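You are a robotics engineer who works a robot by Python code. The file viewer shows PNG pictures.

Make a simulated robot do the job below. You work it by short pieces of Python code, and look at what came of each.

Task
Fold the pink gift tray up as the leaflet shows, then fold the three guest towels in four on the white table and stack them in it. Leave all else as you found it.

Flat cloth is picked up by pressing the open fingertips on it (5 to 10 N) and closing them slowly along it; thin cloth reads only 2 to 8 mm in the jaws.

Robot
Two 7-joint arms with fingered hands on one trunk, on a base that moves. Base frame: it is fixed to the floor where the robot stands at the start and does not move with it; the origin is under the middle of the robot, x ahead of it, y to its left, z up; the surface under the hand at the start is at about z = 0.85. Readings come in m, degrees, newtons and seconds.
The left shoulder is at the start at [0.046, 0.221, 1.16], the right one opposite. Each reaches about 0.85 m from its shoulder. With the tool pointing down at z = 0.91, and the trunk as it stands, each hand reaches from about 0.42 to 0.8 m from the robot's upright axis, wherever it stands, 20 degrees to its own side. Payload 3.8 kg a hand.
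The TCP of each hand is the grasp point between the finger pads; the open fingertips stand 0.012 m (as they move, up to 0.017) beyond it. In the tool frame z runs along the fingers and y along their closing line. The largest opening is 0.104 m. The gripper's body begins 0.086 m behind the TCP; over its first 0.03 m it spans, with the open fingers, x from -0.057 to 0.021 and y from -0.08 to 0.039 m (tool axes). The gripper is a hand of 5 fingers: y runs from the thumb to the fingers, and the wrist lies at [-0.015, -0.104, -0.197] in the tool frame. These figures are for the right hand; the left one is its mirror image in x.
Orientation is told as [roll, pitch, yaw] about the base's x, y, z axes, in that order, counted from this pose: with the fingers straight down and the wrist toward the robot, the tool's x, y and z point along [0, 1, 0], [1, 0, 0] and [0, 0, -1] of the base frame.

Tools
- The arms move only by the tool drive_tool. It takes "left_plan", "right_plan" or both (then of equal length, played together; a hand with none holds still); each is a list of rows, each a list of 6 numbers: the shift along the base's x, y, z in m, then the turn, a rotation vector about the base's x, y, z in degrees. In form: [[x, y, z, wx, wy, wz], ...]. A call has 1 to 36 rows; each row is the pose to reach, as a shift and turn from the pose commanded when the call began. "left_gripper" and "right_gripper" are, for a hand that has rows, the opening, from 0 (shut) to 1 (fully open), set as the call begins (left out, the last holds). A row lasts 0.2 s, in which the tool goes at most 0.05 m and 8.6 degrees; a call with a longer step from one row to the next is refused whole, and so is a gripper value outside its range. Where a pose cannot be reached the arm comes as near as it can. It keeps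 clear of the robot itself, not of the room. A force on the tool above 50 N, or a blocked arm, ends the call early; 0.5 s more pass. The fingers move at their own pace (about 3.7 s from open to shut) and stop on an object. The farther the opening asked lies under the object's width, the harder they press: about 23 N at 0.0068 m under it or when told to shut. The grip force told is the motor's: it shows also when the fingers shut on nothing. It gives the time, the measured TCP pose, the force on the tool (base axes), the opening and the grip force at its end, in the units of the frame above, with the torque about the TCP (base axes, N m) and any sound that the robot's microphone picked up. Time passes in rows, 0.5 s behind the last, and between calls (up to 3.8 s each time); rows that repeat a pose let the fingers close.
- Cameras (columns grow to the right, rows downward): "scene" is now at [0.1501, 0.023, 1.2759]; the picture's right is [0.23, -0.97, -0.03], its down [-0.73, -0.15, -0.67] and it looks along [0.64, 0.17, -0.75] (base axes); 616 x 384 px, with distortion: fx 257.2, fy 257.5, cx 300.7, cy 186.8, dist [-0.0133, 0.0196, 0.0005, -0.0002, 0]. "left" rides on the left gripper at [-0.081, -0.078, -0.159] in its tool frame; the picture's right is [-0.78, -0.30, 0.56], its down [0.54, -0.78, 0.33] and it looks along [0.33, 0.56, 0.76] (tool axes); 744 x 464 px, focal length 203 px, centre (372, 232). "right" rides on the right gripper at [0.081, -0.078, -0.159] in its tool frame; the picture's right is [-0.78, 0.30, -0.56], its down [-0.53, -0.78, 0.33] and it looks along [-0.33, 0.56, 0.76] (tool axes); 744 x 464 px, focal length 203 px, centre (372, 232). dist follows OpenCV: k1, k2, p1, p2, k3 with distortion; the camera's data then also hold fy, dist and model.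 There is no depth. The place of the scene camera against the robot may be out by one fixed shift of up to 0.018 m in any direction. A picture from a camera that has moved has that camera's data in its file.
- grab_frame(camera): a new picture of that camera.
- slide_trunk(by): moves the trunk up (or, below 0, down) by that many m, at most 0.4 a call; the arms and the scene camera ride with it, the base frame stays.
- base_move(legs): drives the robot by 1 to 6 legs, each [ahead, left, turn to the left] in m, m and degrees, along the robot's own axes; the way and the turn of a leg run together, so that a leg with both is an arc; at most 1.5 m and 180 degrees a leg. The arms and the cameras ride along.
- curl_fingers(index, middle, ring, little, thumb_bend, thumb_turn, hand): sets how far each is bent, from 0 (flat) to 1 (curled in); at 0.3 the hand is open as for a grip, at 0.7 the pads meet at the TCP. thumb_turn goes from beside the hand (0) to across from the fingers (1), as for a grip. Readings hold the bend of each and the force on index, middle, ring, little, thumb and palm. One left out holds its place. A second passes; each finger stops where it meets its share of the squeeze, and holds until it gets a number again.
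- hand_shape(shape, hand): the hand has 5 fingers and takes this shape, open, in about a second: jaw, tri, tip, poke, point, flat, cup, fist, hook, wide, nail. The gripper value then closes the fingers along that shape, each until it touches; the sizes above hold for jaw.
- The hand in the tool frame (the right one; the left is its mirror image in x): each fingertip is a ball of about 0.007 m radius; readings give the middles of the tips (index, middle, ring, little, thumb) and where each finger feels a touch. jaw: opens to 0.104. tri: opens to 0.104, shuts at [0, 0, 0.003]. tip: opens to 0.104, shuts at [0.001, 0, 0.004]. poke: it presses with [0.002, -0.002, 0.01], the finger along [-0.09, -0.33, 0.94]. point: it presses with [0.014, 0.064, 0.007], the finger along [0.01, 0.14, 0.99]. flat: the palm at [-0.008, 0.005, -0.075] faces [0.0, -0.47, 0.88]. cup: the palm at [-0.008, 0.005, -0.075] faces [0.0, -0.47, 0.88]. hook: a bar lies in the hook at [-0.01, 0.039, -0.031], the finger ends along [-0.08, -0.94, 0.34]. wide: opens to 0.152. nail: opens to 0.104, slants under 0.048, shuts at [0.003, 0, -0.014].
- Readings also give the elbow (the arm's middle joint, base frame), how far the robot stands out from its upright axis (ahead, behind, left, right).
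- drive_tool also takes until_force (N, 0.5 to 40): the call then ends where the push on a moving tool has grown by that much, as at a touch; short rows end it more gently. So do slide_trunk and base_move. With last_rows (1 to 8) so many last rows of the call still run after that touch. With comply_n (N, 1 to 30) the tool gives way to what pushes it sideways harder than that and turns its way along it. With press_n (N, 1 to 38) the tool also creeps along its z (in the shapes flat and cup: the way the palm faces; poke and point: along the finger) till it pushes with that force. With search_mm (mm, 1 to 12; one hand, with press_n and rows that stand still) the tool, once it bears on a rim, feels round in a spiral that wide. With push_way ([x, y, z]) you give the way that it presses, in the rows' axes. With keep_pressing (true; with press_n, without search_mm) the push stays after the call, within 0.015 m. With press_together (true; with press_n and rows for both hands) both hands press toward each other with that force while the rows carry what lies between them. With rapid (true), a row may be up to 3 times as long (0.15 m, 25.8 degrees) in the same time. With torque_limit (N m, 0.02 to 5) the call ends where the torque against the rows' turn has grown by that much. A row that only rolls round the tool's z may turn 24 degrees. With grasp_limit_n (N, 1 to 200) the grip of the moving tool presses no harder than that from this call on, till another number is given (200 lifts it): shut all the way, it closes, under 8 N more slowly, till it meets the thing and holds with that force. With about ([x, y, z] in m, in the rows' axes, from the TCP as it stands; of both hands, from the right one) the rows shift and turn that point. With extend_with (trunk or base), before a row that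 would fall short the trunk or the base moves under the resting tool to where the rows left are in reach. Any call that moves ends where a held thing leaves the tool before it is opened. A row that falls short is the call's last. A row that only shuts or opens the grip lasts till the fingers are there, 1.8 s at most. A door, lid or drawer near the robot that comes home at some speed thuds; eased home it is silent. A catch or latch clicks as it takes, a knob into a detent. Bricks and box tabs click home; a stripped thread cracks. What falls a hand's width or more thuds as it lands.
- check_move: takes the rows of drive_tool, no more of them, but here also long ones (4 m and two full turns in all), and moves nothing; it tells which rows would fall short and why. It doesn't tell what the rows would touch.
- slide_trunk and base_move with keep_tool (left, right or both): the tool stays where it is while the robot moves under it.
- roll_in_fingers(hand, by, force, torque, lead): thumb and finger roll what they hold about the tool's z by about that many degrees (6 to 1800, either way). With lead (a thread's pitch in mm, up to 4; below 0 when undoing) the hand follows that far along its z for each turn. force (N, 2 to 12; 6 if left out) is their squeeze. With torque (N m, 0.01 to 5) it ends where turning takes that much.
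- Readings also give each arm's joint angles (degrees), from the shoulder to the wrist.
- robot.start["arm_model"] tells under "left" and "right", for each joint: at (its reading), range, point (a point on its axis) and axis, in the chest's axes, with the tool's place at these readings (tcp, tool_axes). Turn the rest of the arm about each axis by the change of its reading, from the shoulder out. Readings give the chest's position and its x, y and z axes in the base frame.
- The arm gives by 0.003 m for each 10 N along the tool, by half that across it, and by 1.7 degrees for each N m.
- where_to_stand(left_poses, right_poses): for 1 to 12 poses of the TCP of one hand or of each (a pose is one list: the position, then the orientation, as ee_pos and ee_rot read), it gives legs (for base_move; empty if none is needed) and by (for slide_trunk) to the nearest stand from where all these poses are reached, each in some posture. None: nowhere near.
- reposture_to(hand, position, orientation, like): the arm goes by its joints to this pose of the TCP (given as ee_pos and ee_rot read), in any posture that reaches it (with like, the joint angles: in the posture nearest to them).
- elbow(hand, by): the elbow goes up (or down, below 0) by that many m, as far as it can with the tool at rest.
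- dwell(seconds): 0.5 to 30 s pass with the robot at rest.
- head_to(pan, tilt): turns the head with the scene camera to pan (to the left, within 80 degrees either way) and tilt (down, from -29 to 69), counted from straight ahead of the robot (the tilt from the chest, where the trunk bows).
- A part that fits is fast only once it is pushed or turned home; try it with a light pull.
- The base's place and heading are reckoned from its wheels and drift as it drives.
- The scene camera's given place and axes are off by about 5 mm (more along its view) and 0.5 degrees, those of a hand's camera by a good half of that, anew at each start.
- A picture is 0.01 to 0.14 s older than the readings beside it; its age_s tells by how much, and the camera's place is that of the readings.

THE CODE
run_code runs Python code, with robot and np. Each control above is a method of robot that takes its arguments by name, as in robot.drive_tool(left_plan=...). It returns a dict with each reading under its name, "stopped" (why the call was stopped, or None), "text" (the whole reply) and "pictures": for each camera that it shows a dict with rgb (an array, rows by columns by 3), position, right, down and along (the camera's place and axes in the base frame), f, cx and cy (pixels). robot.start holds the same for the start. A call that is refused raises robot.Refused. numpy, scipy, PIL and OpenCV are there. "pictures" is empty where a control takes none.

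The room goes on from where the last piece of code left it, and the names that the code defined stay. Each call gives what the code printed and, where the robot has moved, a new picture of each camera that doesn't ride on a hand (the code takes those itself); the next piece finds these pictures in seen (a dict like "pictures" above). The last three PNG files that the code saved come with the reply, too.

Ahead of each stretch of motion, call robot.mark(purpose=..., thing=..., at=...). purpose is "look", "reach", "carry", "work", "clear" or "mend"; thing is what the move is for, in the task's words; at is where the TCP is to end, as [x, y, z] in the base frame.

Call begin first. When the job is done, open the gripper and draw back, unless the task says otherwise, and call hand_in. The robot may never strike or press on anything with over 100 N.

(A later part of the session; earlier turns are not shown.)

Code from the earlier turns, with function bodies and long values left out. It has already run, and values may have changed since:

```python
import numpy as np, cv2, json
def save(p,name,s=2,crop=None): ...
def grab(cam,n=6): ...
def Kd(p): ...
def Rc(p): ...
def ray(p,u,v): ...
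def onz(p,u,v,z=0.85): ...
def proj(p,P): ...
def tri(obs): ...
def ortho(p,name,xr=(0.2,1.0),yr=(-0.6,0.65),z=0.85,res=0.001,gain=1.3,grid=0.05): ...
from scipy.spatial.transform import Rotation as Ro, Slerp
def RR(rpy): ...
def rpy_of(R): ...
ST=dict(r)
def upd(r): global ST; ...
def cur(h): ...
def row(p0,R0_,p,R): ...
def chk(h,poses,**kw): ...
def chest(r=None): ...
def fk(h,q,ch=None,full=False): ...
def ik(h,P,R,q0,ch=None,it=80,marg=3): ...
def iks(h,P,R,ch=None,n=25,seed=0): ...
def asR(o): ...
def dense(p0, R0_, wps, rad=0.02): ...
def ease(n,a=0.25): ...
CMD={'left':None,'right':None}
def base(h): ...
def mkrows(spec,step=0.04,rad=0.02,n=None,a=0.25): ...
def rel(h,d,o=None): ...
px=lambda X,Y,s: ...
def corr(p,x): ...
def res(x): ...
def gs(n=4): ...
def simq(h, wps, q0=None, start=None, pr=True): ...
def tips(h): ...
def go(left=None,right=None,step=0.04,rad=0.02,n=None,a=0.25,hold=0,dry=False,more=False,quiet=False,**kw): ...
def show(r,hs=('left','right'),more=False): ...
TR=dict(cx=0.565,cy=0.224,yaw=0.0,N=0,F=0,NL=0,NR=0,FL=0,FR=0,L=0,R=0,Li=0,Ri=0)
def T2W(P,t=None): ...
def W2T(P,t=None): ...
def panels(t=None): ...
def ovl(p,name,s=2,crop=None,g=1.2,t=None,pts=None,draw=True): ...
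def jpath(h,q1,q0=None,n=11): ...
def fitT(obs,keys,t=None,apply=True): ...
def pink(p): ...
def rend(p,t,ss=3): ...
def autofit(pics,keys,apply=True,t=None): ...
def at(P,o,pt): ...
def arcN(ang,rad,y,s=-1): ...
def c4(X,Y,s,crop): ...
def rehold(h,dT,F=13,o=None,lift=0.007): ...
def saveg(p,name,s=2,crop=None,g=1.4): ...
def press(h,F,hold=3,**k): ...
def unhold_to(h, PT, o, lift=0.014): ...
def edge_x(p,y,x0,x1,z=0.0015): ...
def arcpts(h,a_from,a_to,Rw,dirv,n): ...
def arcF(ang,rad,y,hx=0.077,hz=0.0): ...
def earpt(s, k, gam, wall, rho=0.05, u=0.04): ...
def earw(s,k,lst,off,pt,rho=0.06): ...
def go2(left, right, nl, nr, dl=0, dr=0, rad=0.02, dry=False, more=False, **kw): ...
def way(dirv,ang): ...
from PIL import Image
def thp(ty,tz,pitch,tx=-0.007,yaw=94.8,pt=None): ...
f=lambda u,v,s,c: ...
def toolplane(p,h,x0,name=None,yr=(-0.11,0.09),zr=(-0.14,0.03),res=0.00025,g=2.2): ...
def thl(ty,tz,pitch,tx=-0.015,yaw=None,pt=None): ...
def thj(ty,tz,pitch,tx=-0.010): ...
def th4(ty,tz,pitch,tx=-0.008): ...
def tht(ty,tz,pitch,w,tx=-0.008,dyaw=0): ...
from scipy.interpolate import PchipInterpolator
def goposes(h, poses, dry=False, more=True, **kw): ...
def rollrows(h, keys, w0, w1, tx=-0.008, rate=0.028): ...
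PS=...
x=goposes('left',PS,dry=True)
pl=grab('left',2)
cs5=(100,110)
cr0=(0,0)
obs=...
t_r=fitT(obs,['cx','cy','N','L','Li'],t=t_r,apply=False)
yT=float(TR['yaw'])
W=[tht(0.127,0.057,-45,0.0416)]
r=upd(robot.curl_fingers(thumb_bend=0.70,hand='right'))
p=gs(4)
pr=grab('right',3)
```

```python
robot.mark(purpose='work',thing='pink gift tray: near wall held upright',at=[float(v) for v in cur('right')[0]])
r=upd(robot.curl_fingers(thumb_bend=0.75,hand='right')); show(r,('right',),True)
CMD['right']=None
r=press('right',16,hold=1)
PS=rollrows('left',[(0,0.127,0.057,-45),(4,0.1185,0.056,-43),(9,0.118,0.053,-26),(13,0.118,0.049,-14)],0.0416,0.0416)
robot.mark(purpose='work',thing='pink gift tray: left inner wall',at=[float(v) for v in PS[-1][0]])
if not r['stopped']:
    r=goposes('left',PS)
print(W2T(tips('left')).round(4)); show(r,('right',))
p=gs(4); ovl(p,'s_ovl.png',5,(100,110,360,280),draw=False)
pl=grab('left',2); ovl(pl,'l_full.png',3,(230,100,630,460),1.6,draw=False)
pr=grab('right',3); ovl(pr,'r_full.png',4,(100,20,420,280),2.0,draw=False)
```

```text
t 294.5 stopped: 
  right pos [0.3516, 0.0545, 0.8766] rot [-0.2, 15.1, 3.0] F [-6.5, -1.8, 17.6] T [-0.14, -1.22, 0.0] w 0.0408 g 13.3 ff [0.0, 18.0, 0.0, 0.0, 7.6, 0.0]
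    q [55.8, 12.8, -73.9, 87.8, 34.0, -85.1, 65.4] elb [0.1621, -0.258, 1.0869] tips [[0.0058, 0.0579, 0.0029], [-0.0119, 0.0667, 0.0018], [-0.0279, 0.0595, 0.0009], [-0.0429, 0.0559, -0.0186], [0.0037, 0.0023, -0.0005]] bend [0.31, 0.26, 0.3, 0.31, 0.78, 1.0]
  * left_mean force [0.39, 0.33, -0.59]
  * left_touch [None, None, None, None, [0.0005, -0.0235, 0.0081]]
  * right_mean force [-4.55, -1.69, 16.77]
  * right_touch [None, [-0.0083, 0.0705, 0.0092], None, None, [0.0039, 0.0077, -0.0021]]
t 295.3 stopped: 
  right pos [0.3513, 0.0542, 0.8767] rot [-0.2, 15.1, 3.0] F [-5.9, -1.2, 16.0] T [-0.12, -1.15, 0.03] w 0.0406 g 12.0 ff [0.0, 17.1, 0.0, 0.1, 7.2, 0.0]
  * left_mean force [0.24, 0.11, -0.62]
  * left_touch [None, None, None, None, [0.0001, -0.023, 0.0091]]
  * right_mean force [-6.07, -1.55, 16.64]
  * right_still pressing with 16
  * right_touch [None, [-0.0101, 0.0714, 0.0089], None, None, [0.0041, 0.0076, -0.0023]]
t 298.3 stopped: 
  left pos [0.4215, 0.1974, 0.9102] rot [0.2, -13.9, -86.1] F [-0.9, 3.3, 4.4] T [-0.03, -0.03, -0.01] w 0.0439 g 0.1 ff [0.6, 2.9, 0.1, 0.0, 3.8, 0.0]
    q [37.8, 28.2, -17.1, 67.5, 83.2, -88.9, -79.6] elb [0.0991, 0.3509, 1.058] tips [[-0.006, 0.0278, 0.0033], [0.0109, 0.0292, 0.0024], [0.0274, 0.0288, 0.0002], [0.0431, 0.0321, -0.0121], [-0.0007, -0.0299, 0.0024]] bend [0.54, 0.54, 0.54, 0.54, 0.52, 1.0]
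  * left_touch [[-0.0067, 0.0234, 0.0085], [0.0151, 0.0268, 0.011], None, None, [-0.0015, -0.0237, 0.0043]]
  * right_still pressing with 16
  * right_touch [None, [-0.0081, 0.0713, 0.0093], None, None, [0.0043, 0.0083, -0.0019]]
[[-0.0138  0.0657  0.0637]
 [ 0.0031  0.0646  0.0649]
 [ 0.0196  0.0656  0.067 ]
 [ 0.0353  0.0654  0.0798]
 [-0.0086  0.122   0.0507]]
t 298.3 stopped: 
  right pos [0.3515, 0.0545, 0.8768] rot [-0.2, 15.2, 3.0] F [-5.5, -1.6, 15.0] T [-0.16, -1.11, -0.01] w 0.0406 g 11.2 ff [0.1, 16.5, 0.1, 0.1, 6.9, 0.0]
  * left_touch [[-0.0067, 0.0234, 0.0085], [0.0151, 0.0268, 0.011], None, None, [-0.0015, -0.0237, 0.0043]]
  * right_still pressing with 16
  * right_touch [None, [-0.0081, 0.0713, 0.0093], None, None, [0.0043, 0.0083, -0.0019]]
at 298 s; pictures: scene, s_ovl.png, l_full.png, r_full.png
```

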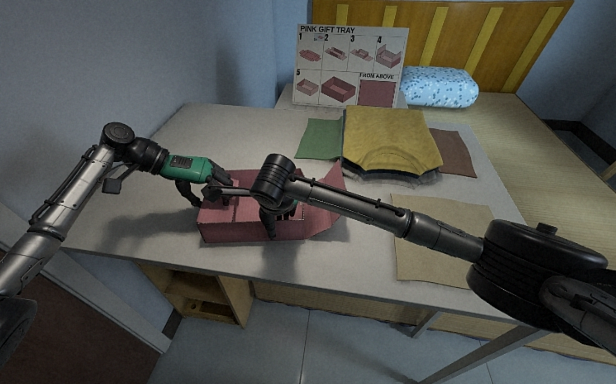

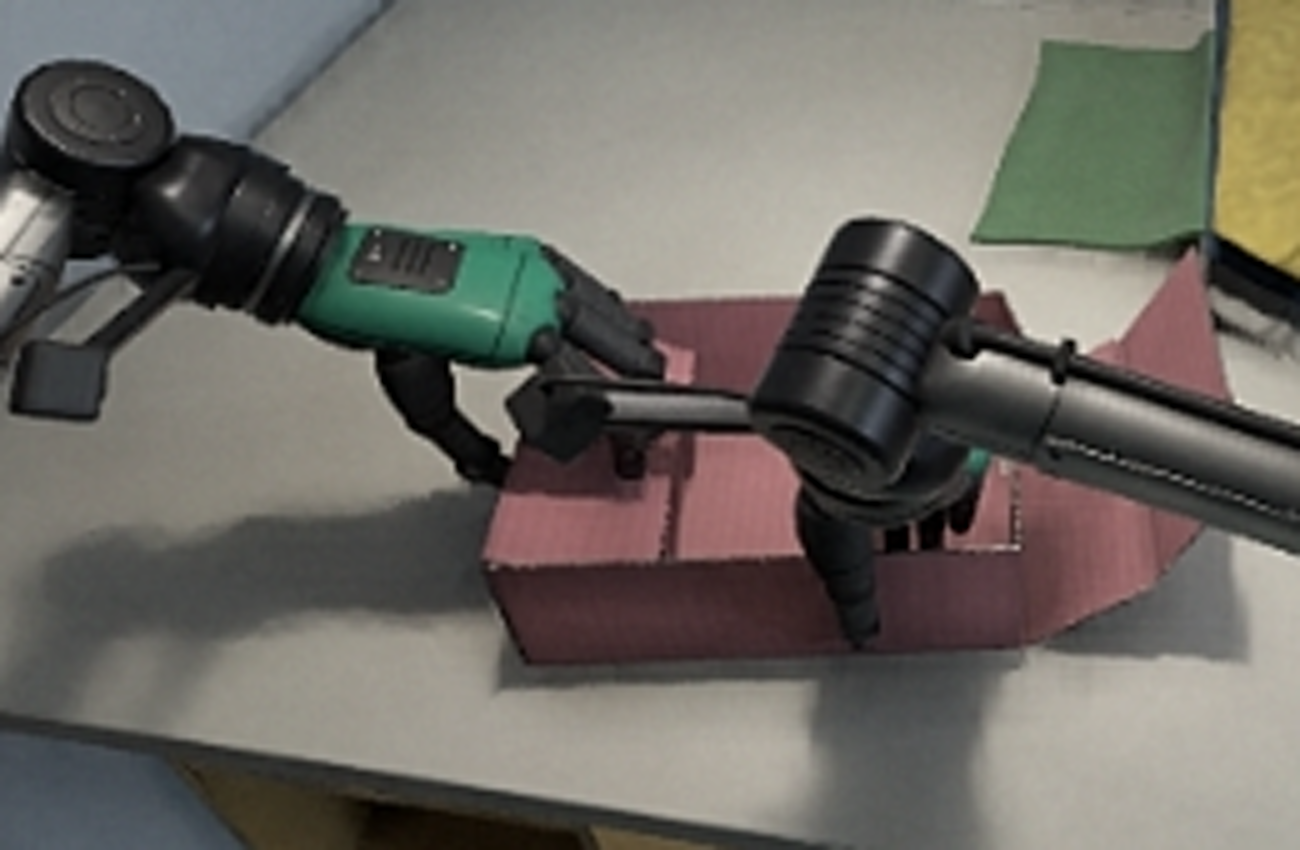

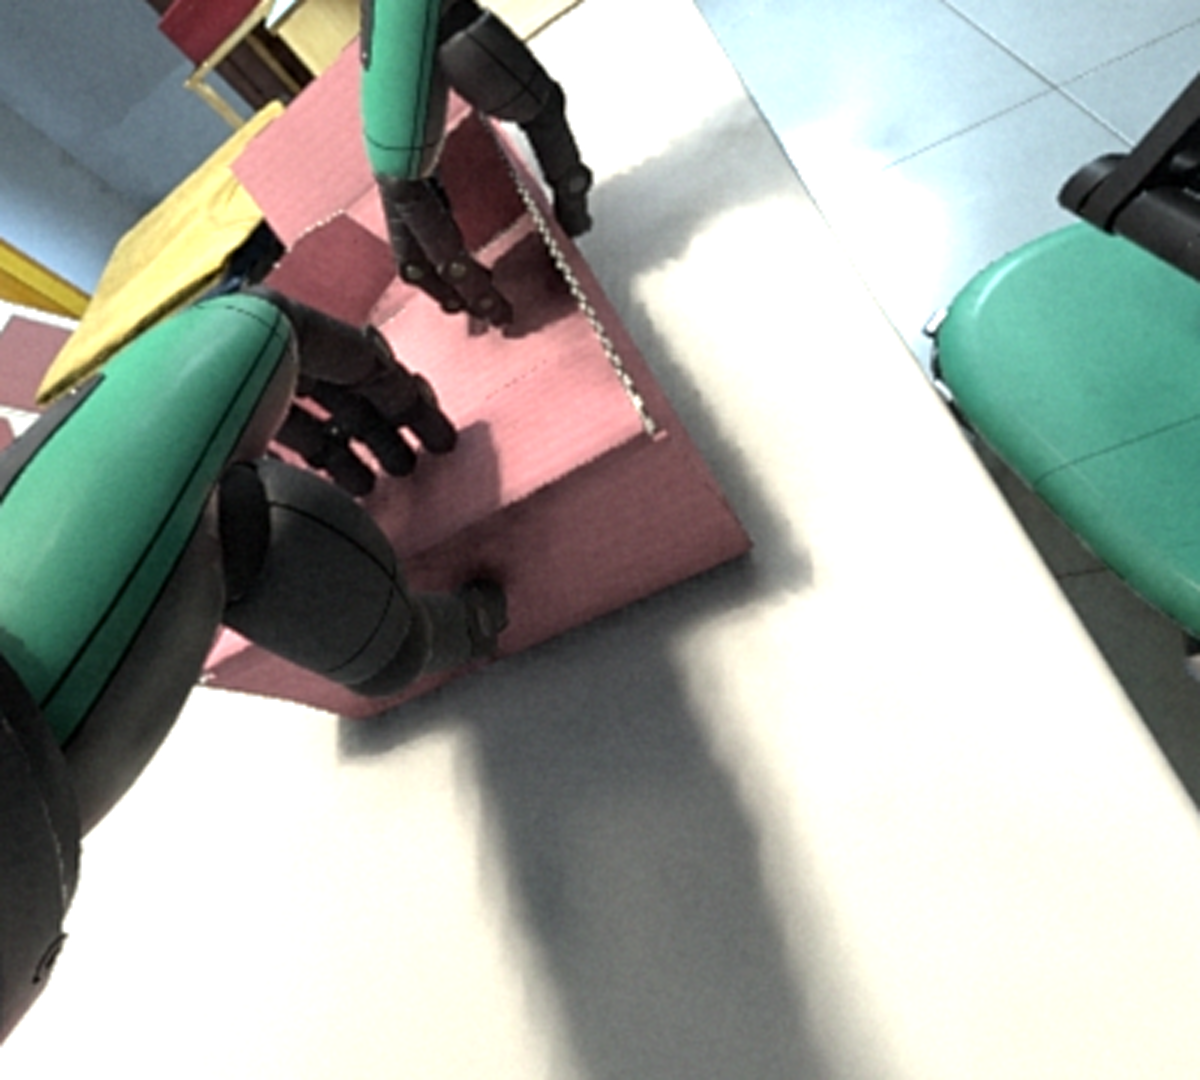

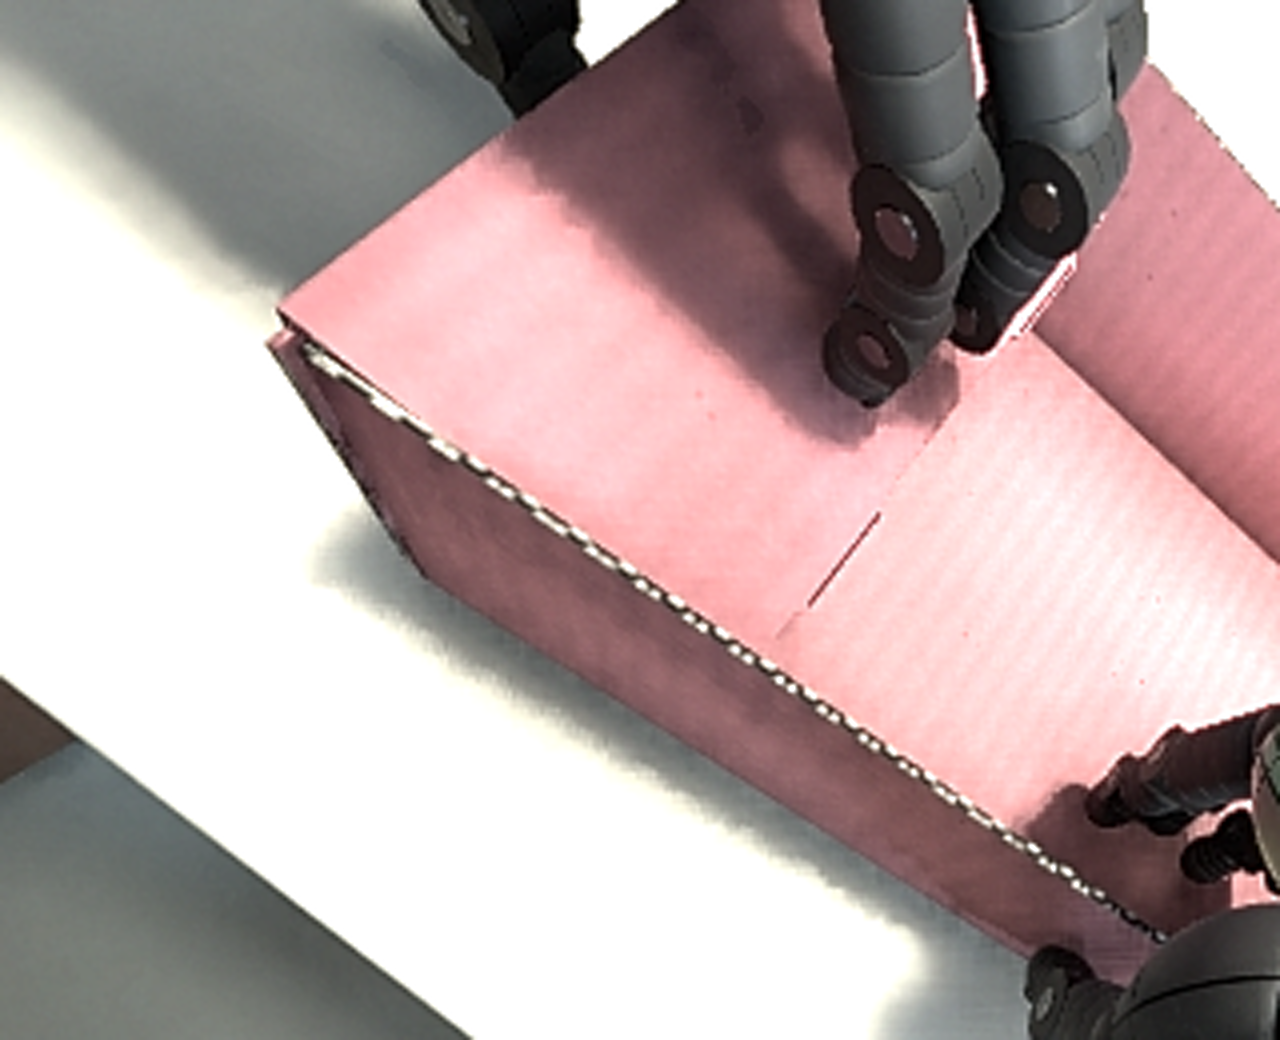

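```python
PS=rollrows('left',[(0,0.118,0.049,-14),(4,0.120,0.043,-6),(9,0.1205,0.032,0)],0.0416,0.031)
robot.mark(purpose='work',thing='pink gift tray: left inner wall',at=[float(v) for v in PS[-1][0]])
r=goposes('left',PS,left_gripper=0.30,until_force=8,grasp_limit_n=12)
print(W2T(tips('left')).round(4)); show(r,('right',))
p=gs(4); ovl(p,'s_ovl.png',5,(100,110,360,280),draw=False)
pl=grab('left',2); ovl(pl,'l_full.png',3,(230,100,630,460),1.6,draw=False)
pr=grab('right',3); ovl(pr,'r_full.png',4,(100,0,420,260),1.7,draw=False)
```

```text
t 299.5 stopped: stopped in row 4 (left hand): the force on the tool changed by as much as was asked; the commanded pose now li
  left pos [0.4215, 0.2003, 0.9104] rot [0.8, -10.8, -86.1] F [0.3, -0.9, 2.0] T [-0.02, 0.0, -0.03] w 0.0382 g 0.0 ff [0.0, 2.9, 0.0, 0.1, 1.9, 0.0]
    q [37.9, 28.9, -18.2, 69.5, 81.1, -88.6, -78.0] elb [0.099, 0.3539, 1.0589] tips [[-0.0061, 0.0271, 0.0035], [0.0103, 0.0291, 0.0053], [0.0274, 0.0288, 0.0002], [0.0431, 0.0321, -0.0121], [0.0001, -0.0272, 0.0033]] bend [0.54, 0.53, 0.54, 0.54, 0.56, 1.0]
  * left_touch [None, [0.0137, 0.028, 0.0134], None, None, [0.0, -0.0209, 0.0045]]
  * right_still pressing with 16
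  * right_touch [None, [-0.0106, 0.0708, 0.0086], None, None, [0.0045, 0.0089, -0.0018]]
[[-0.0137  0.0691  0.062 ]
 [ 0.0028  0.0669  0.0608]
 [ 0.0198  0.0682  0.066 ]
 [ 0.0353  0.0674  0.0789]
 [-0.0076  0.1225  0.0521]]
t 299.5 stopped: stopped in row 4 (left hand): the force on the tool changed by as much as was asked; the commanded pose now li
  right pos [0.3514, 0.0544, 0.8766] rot [-0.2, 15.0, 3.0] F [-6.2, -1.1, 16.5] T [-0.13, -1.17, 0.03] w 0.04 g 12.3 ff [0.0, 17.1, 0.0, 0.1, 7.6, 0.1]
  * left_touch [None, [0.0137, 0.028, 0.0134], None, None, [0.0, -0.0209, 0.0045]]
  * right_still pressing with 16
  * right_touch [None, [-0.0106, 0.0708, 0.0086], None, None, [0.0045, 0.0089, -0.0018]]
at 300 s; pictures: scene, s_ovl.png, l_full.png, r_full.png
```

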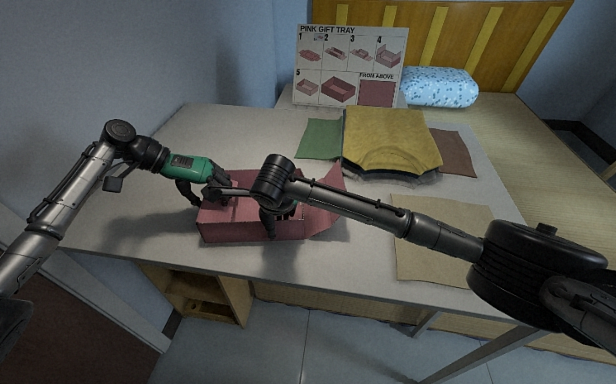

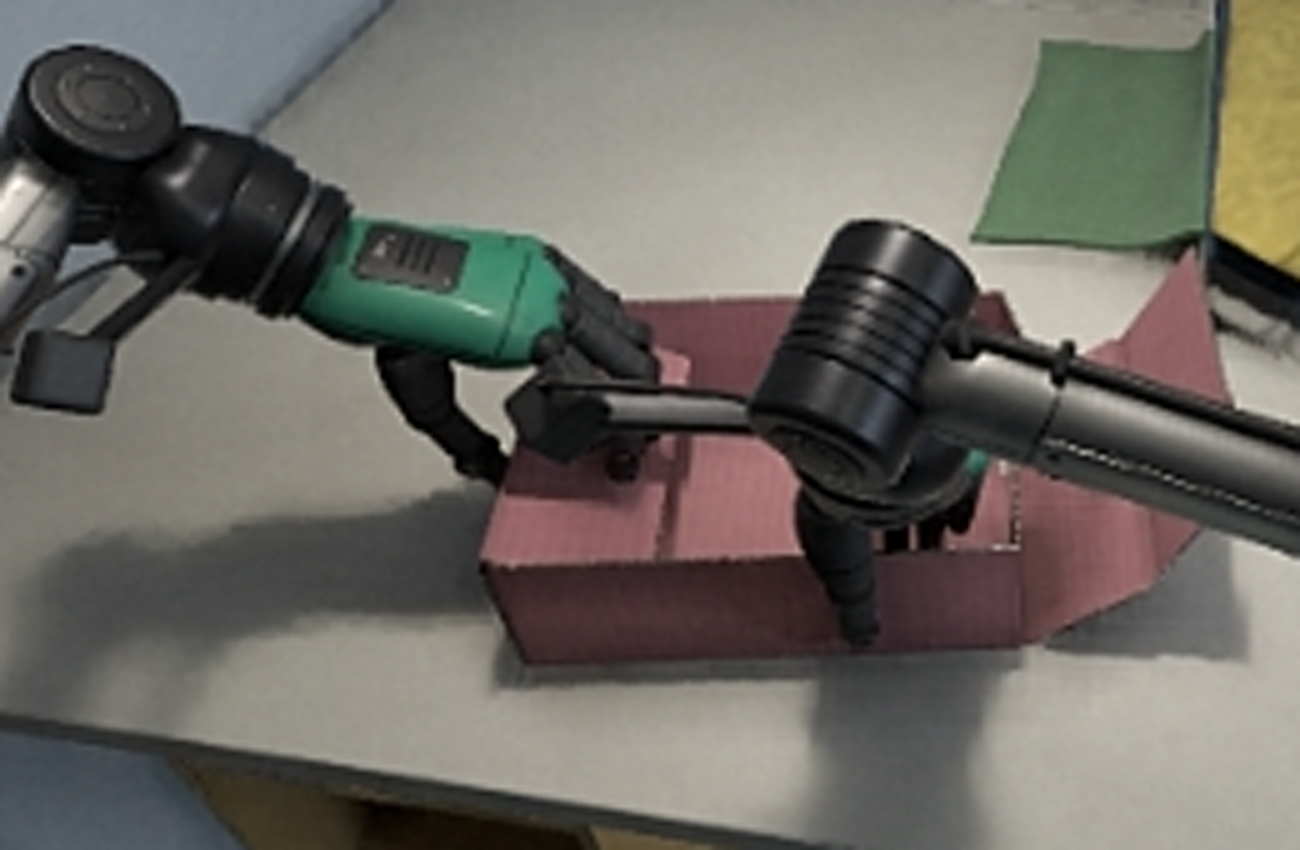

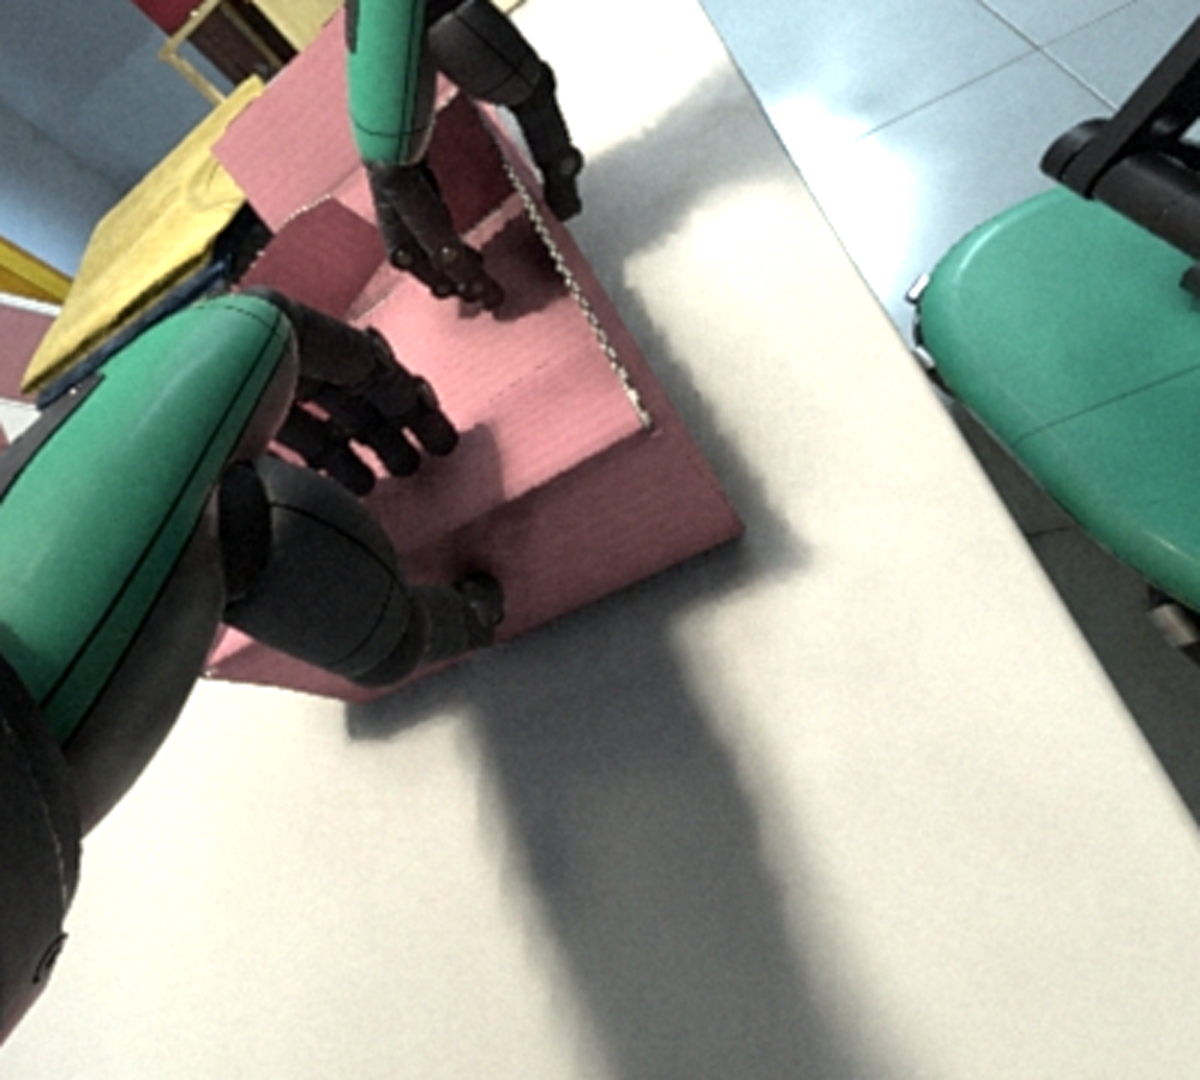

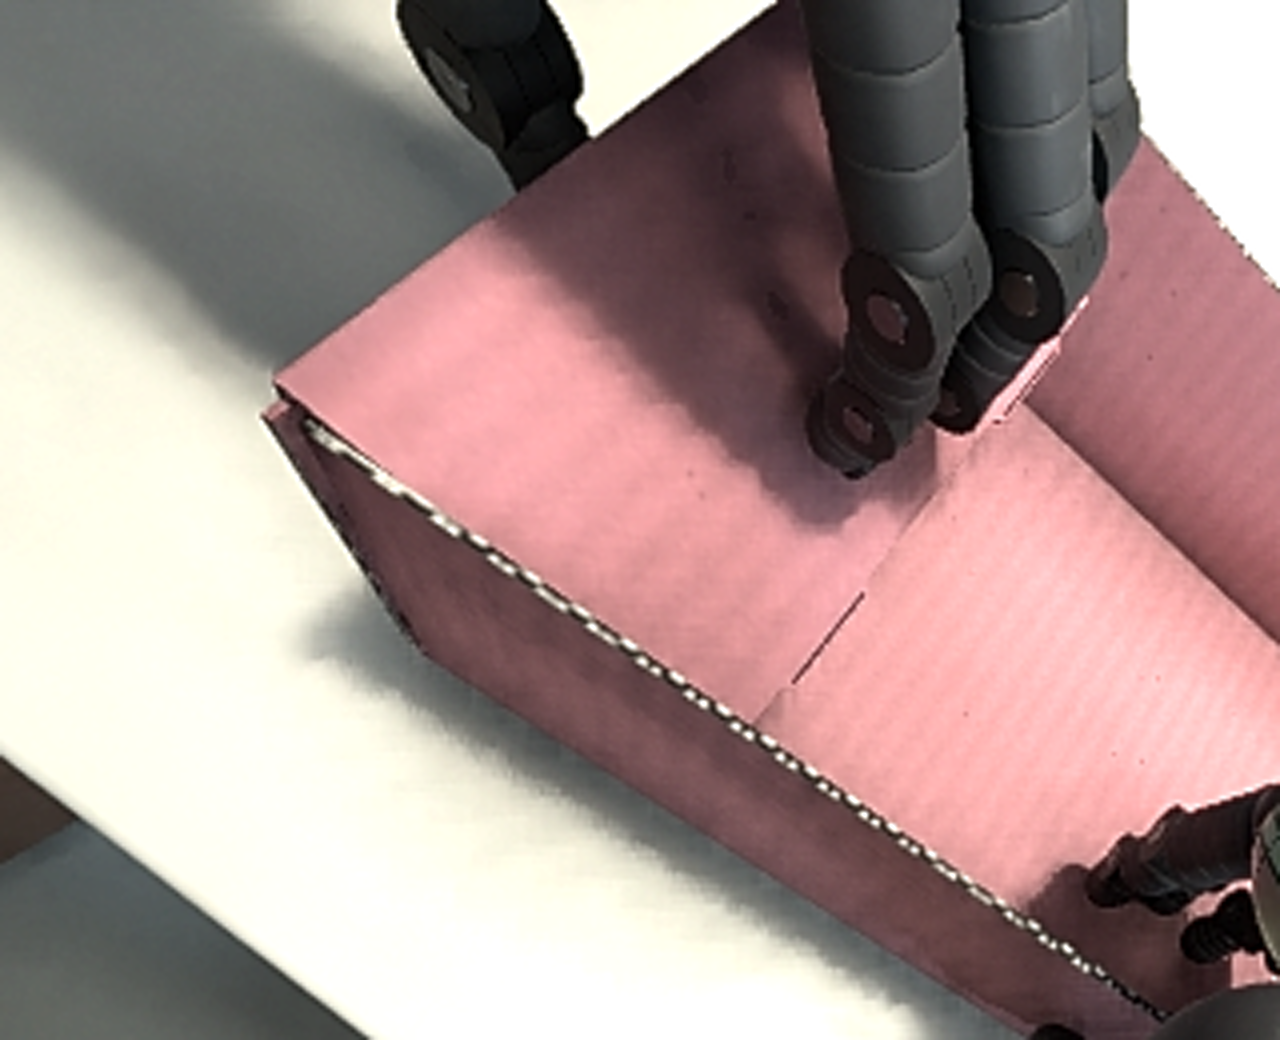

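```python
r=upd(robot.curl_fingers(thumb_bend=0.715,hand='right')); show(r,('right',))
CMD['right']=None
r=press('right',15,hold=1)
CMD['left']=None
PS=rollrows('left',[(0,0.1225,0.052,-11),(3,0.1265,0.049,-7),(11,0.125,0.028,2)],0.038,0.031)
robot.mark(purpose='work',thing='pink gift tray: left inner wall',at=[float(v) for v in PS[-1][0]])
if not r['stopped']:
    r=goposes('left',PS,left_gripper=0.30,until_force=9)
print(W2T(tips('left')).round(4)); show(r,('right',))
p=gs(4); ovl(p,'s_ovl.png',5,(100,110,360,280),draw=False)
pl=grab('left',2); ovl(pl,'l_full.png',3,(230,100,630,460),1.6,draw=False)
pr=grab('right',3); ovl(pr,'r_full.png',4,(100,0,420,260),1.7,draw=False)
```

```text
t 300.6 stopped: 
  right pos [0.3534, 0.0545, 0.8764] rot [-0.1, 15.4, 2.9] F [-1.3, 0.1, 14.9] T [-0.11, -0.95, -0.02] w 0.0543 g 7.7 ff [0.0, 14.8, 0.0, 0.0, 0.0, 0.0]
  * left_mean force [-0.63, -1.96, 2.3]
  * left_touch [None, [0.0146, 0.0259, 0.0117], None, None, [0.0, -0.0212, 0.0041]]
  * right_mean force [-2.52, -0.16, 15.47]
  * right_touch [None, [-0.0097, 0.0692, 0.008], None, None, None]
t 301.5 stopped: 
  right pos [0.3533, 0.0545, 0.8764] rot [-0.1, 15.4, 2.9] F [-1.5, 0.3, 14.9] T [-0.15, -0.98, -0.03] w 0.0541 g 7.0 ff [0.1, 14.7, 0.1, 0.1, 0.2, 0.1]
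  * left_mean force [-0.66, -2.52, 2.45]
  * left_touch [None, [0.014, 0.0262, 0.0123], None, None, None]
  * right_mean force [-1.33, 0.06, 14.93]
  * right_still pressing with 15
  * right_touch [None, [-0.0099, 0.0689, 0.0084], None, None, None]
t 303.2 stopped: stopped in row 6 (left hand): the force on the tool changed by as much as was asked; the commanded pose now li
  left pos [0.4219, 0.2019, 0.9083] rot [0.9, -6.7, -86.7] F [0.1, -4.3, 2.7] T [-0.12, -0.04, -0.07] w 0.0421 g 0.1 ff [0.1, 4.9, 0.0, 0.0, 0.0, 0.0]
    q [38.7, 29.3, -20.2, 70.9, 78.3, -88.8, -76.3] elb [0.101, 0.3551, 1.0619] tips [[-0.0052, 0.0262, 0.0047], [0.0113, 0.0274, 0.0043], [0.0274, 0.0288, 0.0002], [0.0431, 0.0321, -0.0121], [-0.0005, -0.029, 0.0034]] bend [0.55, 0.55, 0.54, 0.54, 0.53, 1.0]
  * left_touch [None, [0.011, 0.0247, 0.0116], None, None, None]
  * right_still pressing with 15
  * right_touch [None, [-0.0102, 0.0684, 0.0086], None, None, None]
[[-0.0125  0.0715  0.0566]
 [ 0.004   0.0702  0.0574]
 [ 0.02    0.0692  0.0619]
 [ 0.0355  0.0673  0.0747]
 [-0.0074  0.1264  0.0515]]
t 303.2 stopped: stopped in row 6 (left hand): the force on the tool changed by as much as was asked; the commanded pose now li
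  right pos [0.3536, 0.0545, 0.8763] rot [-0.1, 15.4, 2.9] F [-1.1, 0.3, 14.5] T [-0.09, -0.93, 0.01] w 0.0541 g 7.0 ff [0.0, 14.2, 0.0, 0.0, 0.1, 0.1]
  * left_touch [None, [0.011, 0.0247, 0.0116], None, None, None]
  * right_still pressing with 15
  * right_touch [None, [-0.0102, 0.0684, 0.0086], None, None, None]
at 304 s; pictures: scene, s_ovl.png, l_full.png, r_full.png
```

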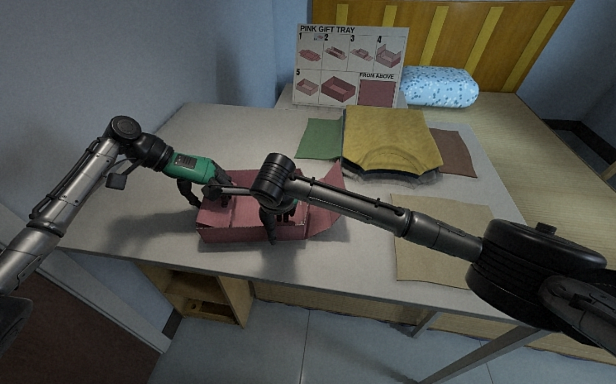

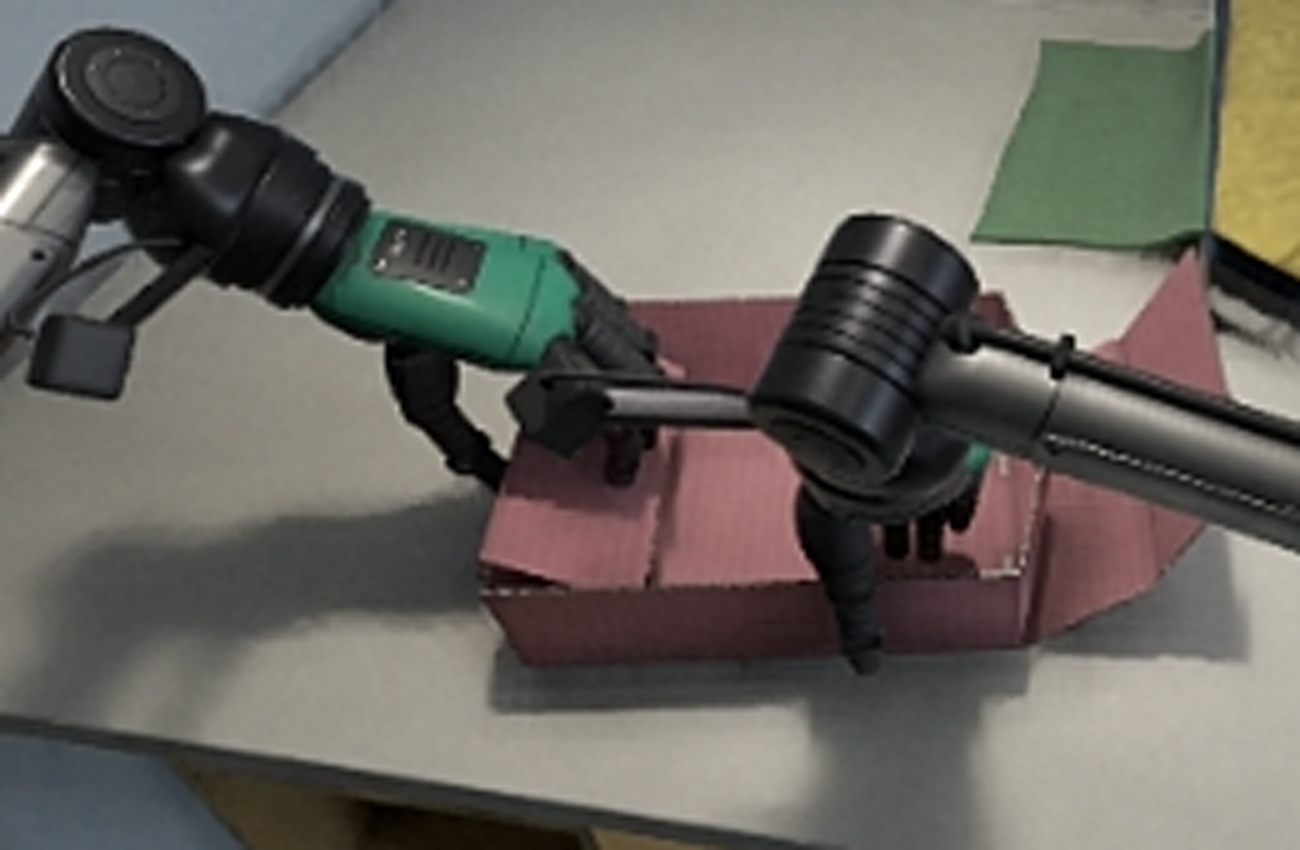

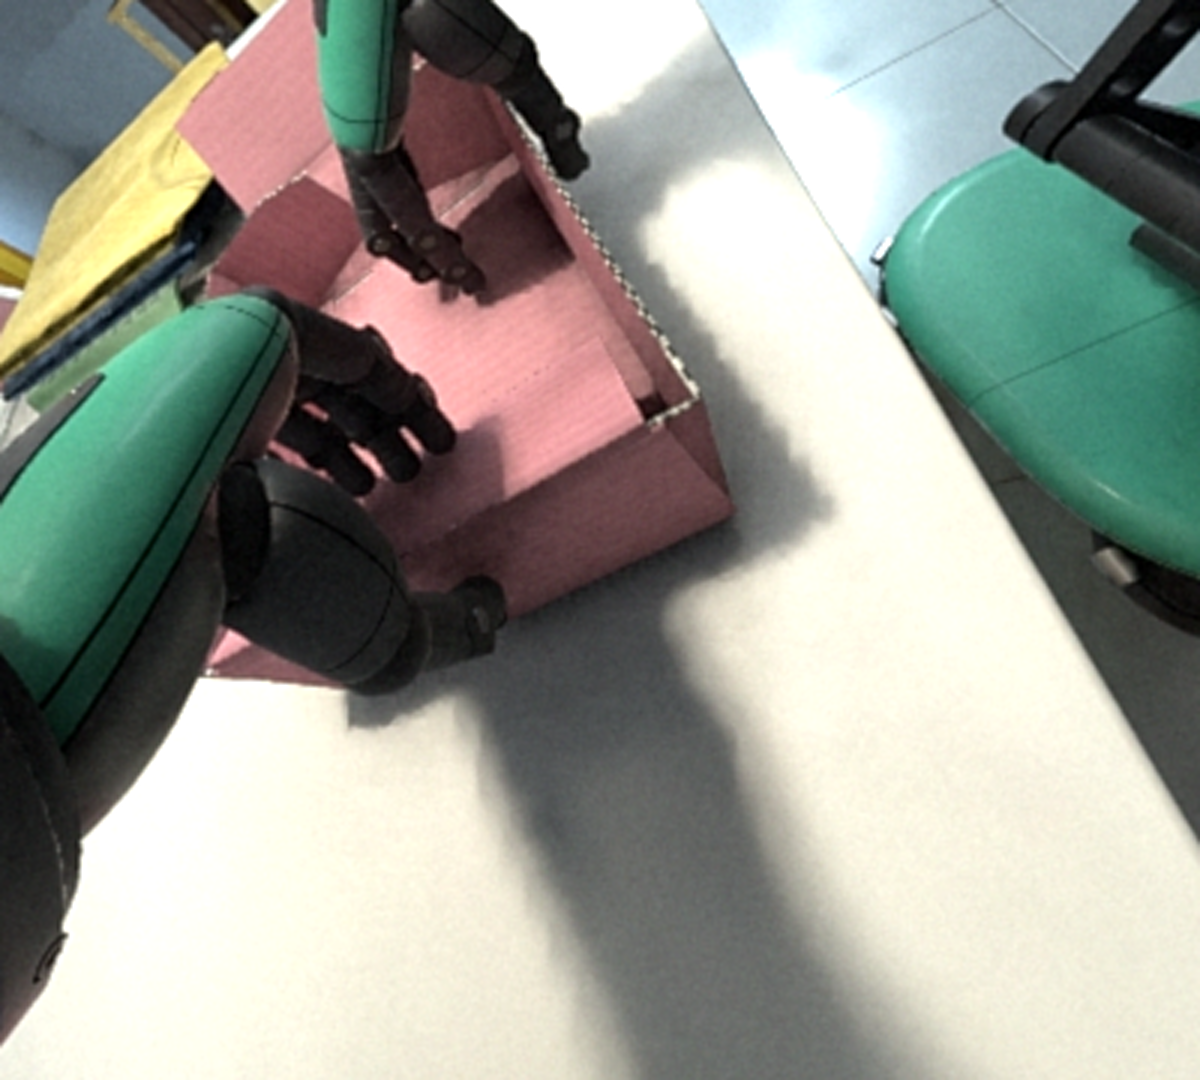

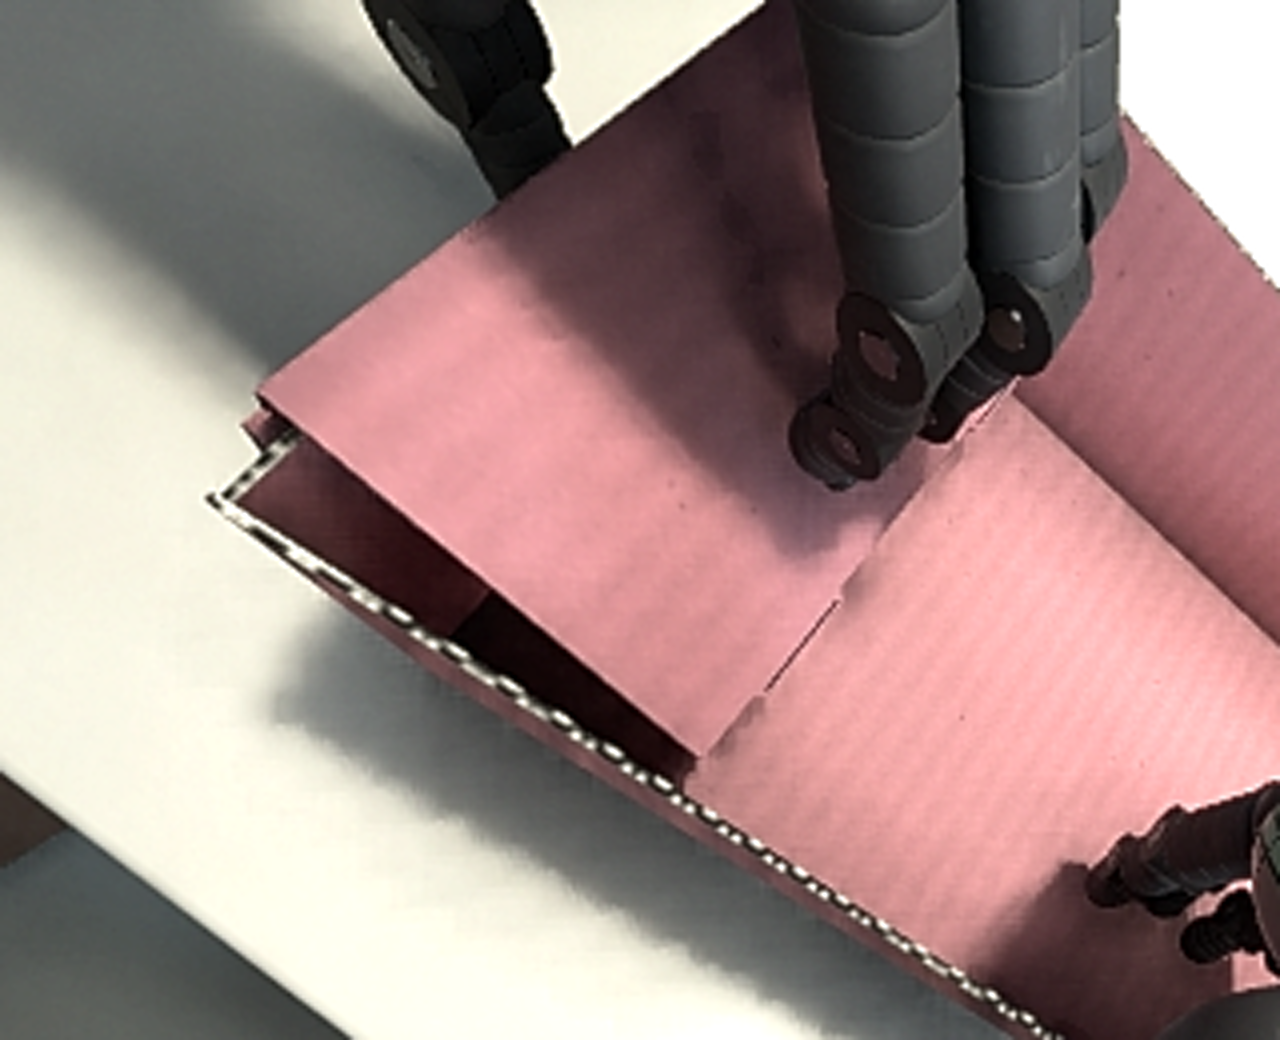

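```python
p=gs(10); pl=grab('left',10); pr=grab('right',10)
def sgam(p,name,s,crop,gam=0.6,g=1.3):
    im=p['rgb'][crop[1]:crop[3],crop[0]:crop[2]].astype(float)/255
    im=np.clip(255*g*im**gam,0,255).astype(np.uint8)
    Image.fromarray(cv2.resize(im,None,fx=s,fy=s,interpolation=cv2.INTER_CUBIC)).save(name)
sgam(pl,'a.png',12,(270,280,370,350),0.8,1.2)
sgam(p,'b.png',12,(190,160,290,225),0.6,1.2)
sgam(pr,'c.png',5,(140,0,420,220),0.45,1.1)
print(ST['text'][-900:])
```

```text
0.26, 0.3, 0.31, 0.72, 1.0]
right_finger forces: [0.0, 14.2, 0.0, 0.0, 0.1, 0.1]
right_fingertips: [[0.0058, 0.0579, 0.0029], [-0.0109, 0.0665, 0.0006], [-0.0279, 0.0595, 0.0009], [-0.0429, 0.0559, -0.0186], [0.0021, -0.0115, 0.0039]]
right_touch: [-, [-0.0102, 0.0684, 0.0086], -, -, -]
right_joint angles: [55.9, 12.6, -73.7, 87.3, 34.4, -85.1, 65.1]
right_elbow: [0.162, -0.2569, 1.088]
left joints allow a turn about the tool's z of: [100.0, -210.0]
trunk travel left (down, up): [-0.328, 0.129]
robot x, y, heading: [-0.0995, 0.0012, 0.4]
stands out: [0.58, 0.36, 0.43, 0.32]
chest position: [-0.117, -0.0005, 1.2567]
chest axes: [[0.999, -0.0025, -0.0436], [0.0025, 1.0, 0.0006], [0.0436, -0.0007, 0.999]]
head pan, tilt: [0.0, 42.0]
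stopped in row 6 (left hand): the force on the tool changed by as much as was asked; the commanded pose now lies on the row's line, as far along as the tool got
at 307 s; pictures: a.png, b.png, c.png
```

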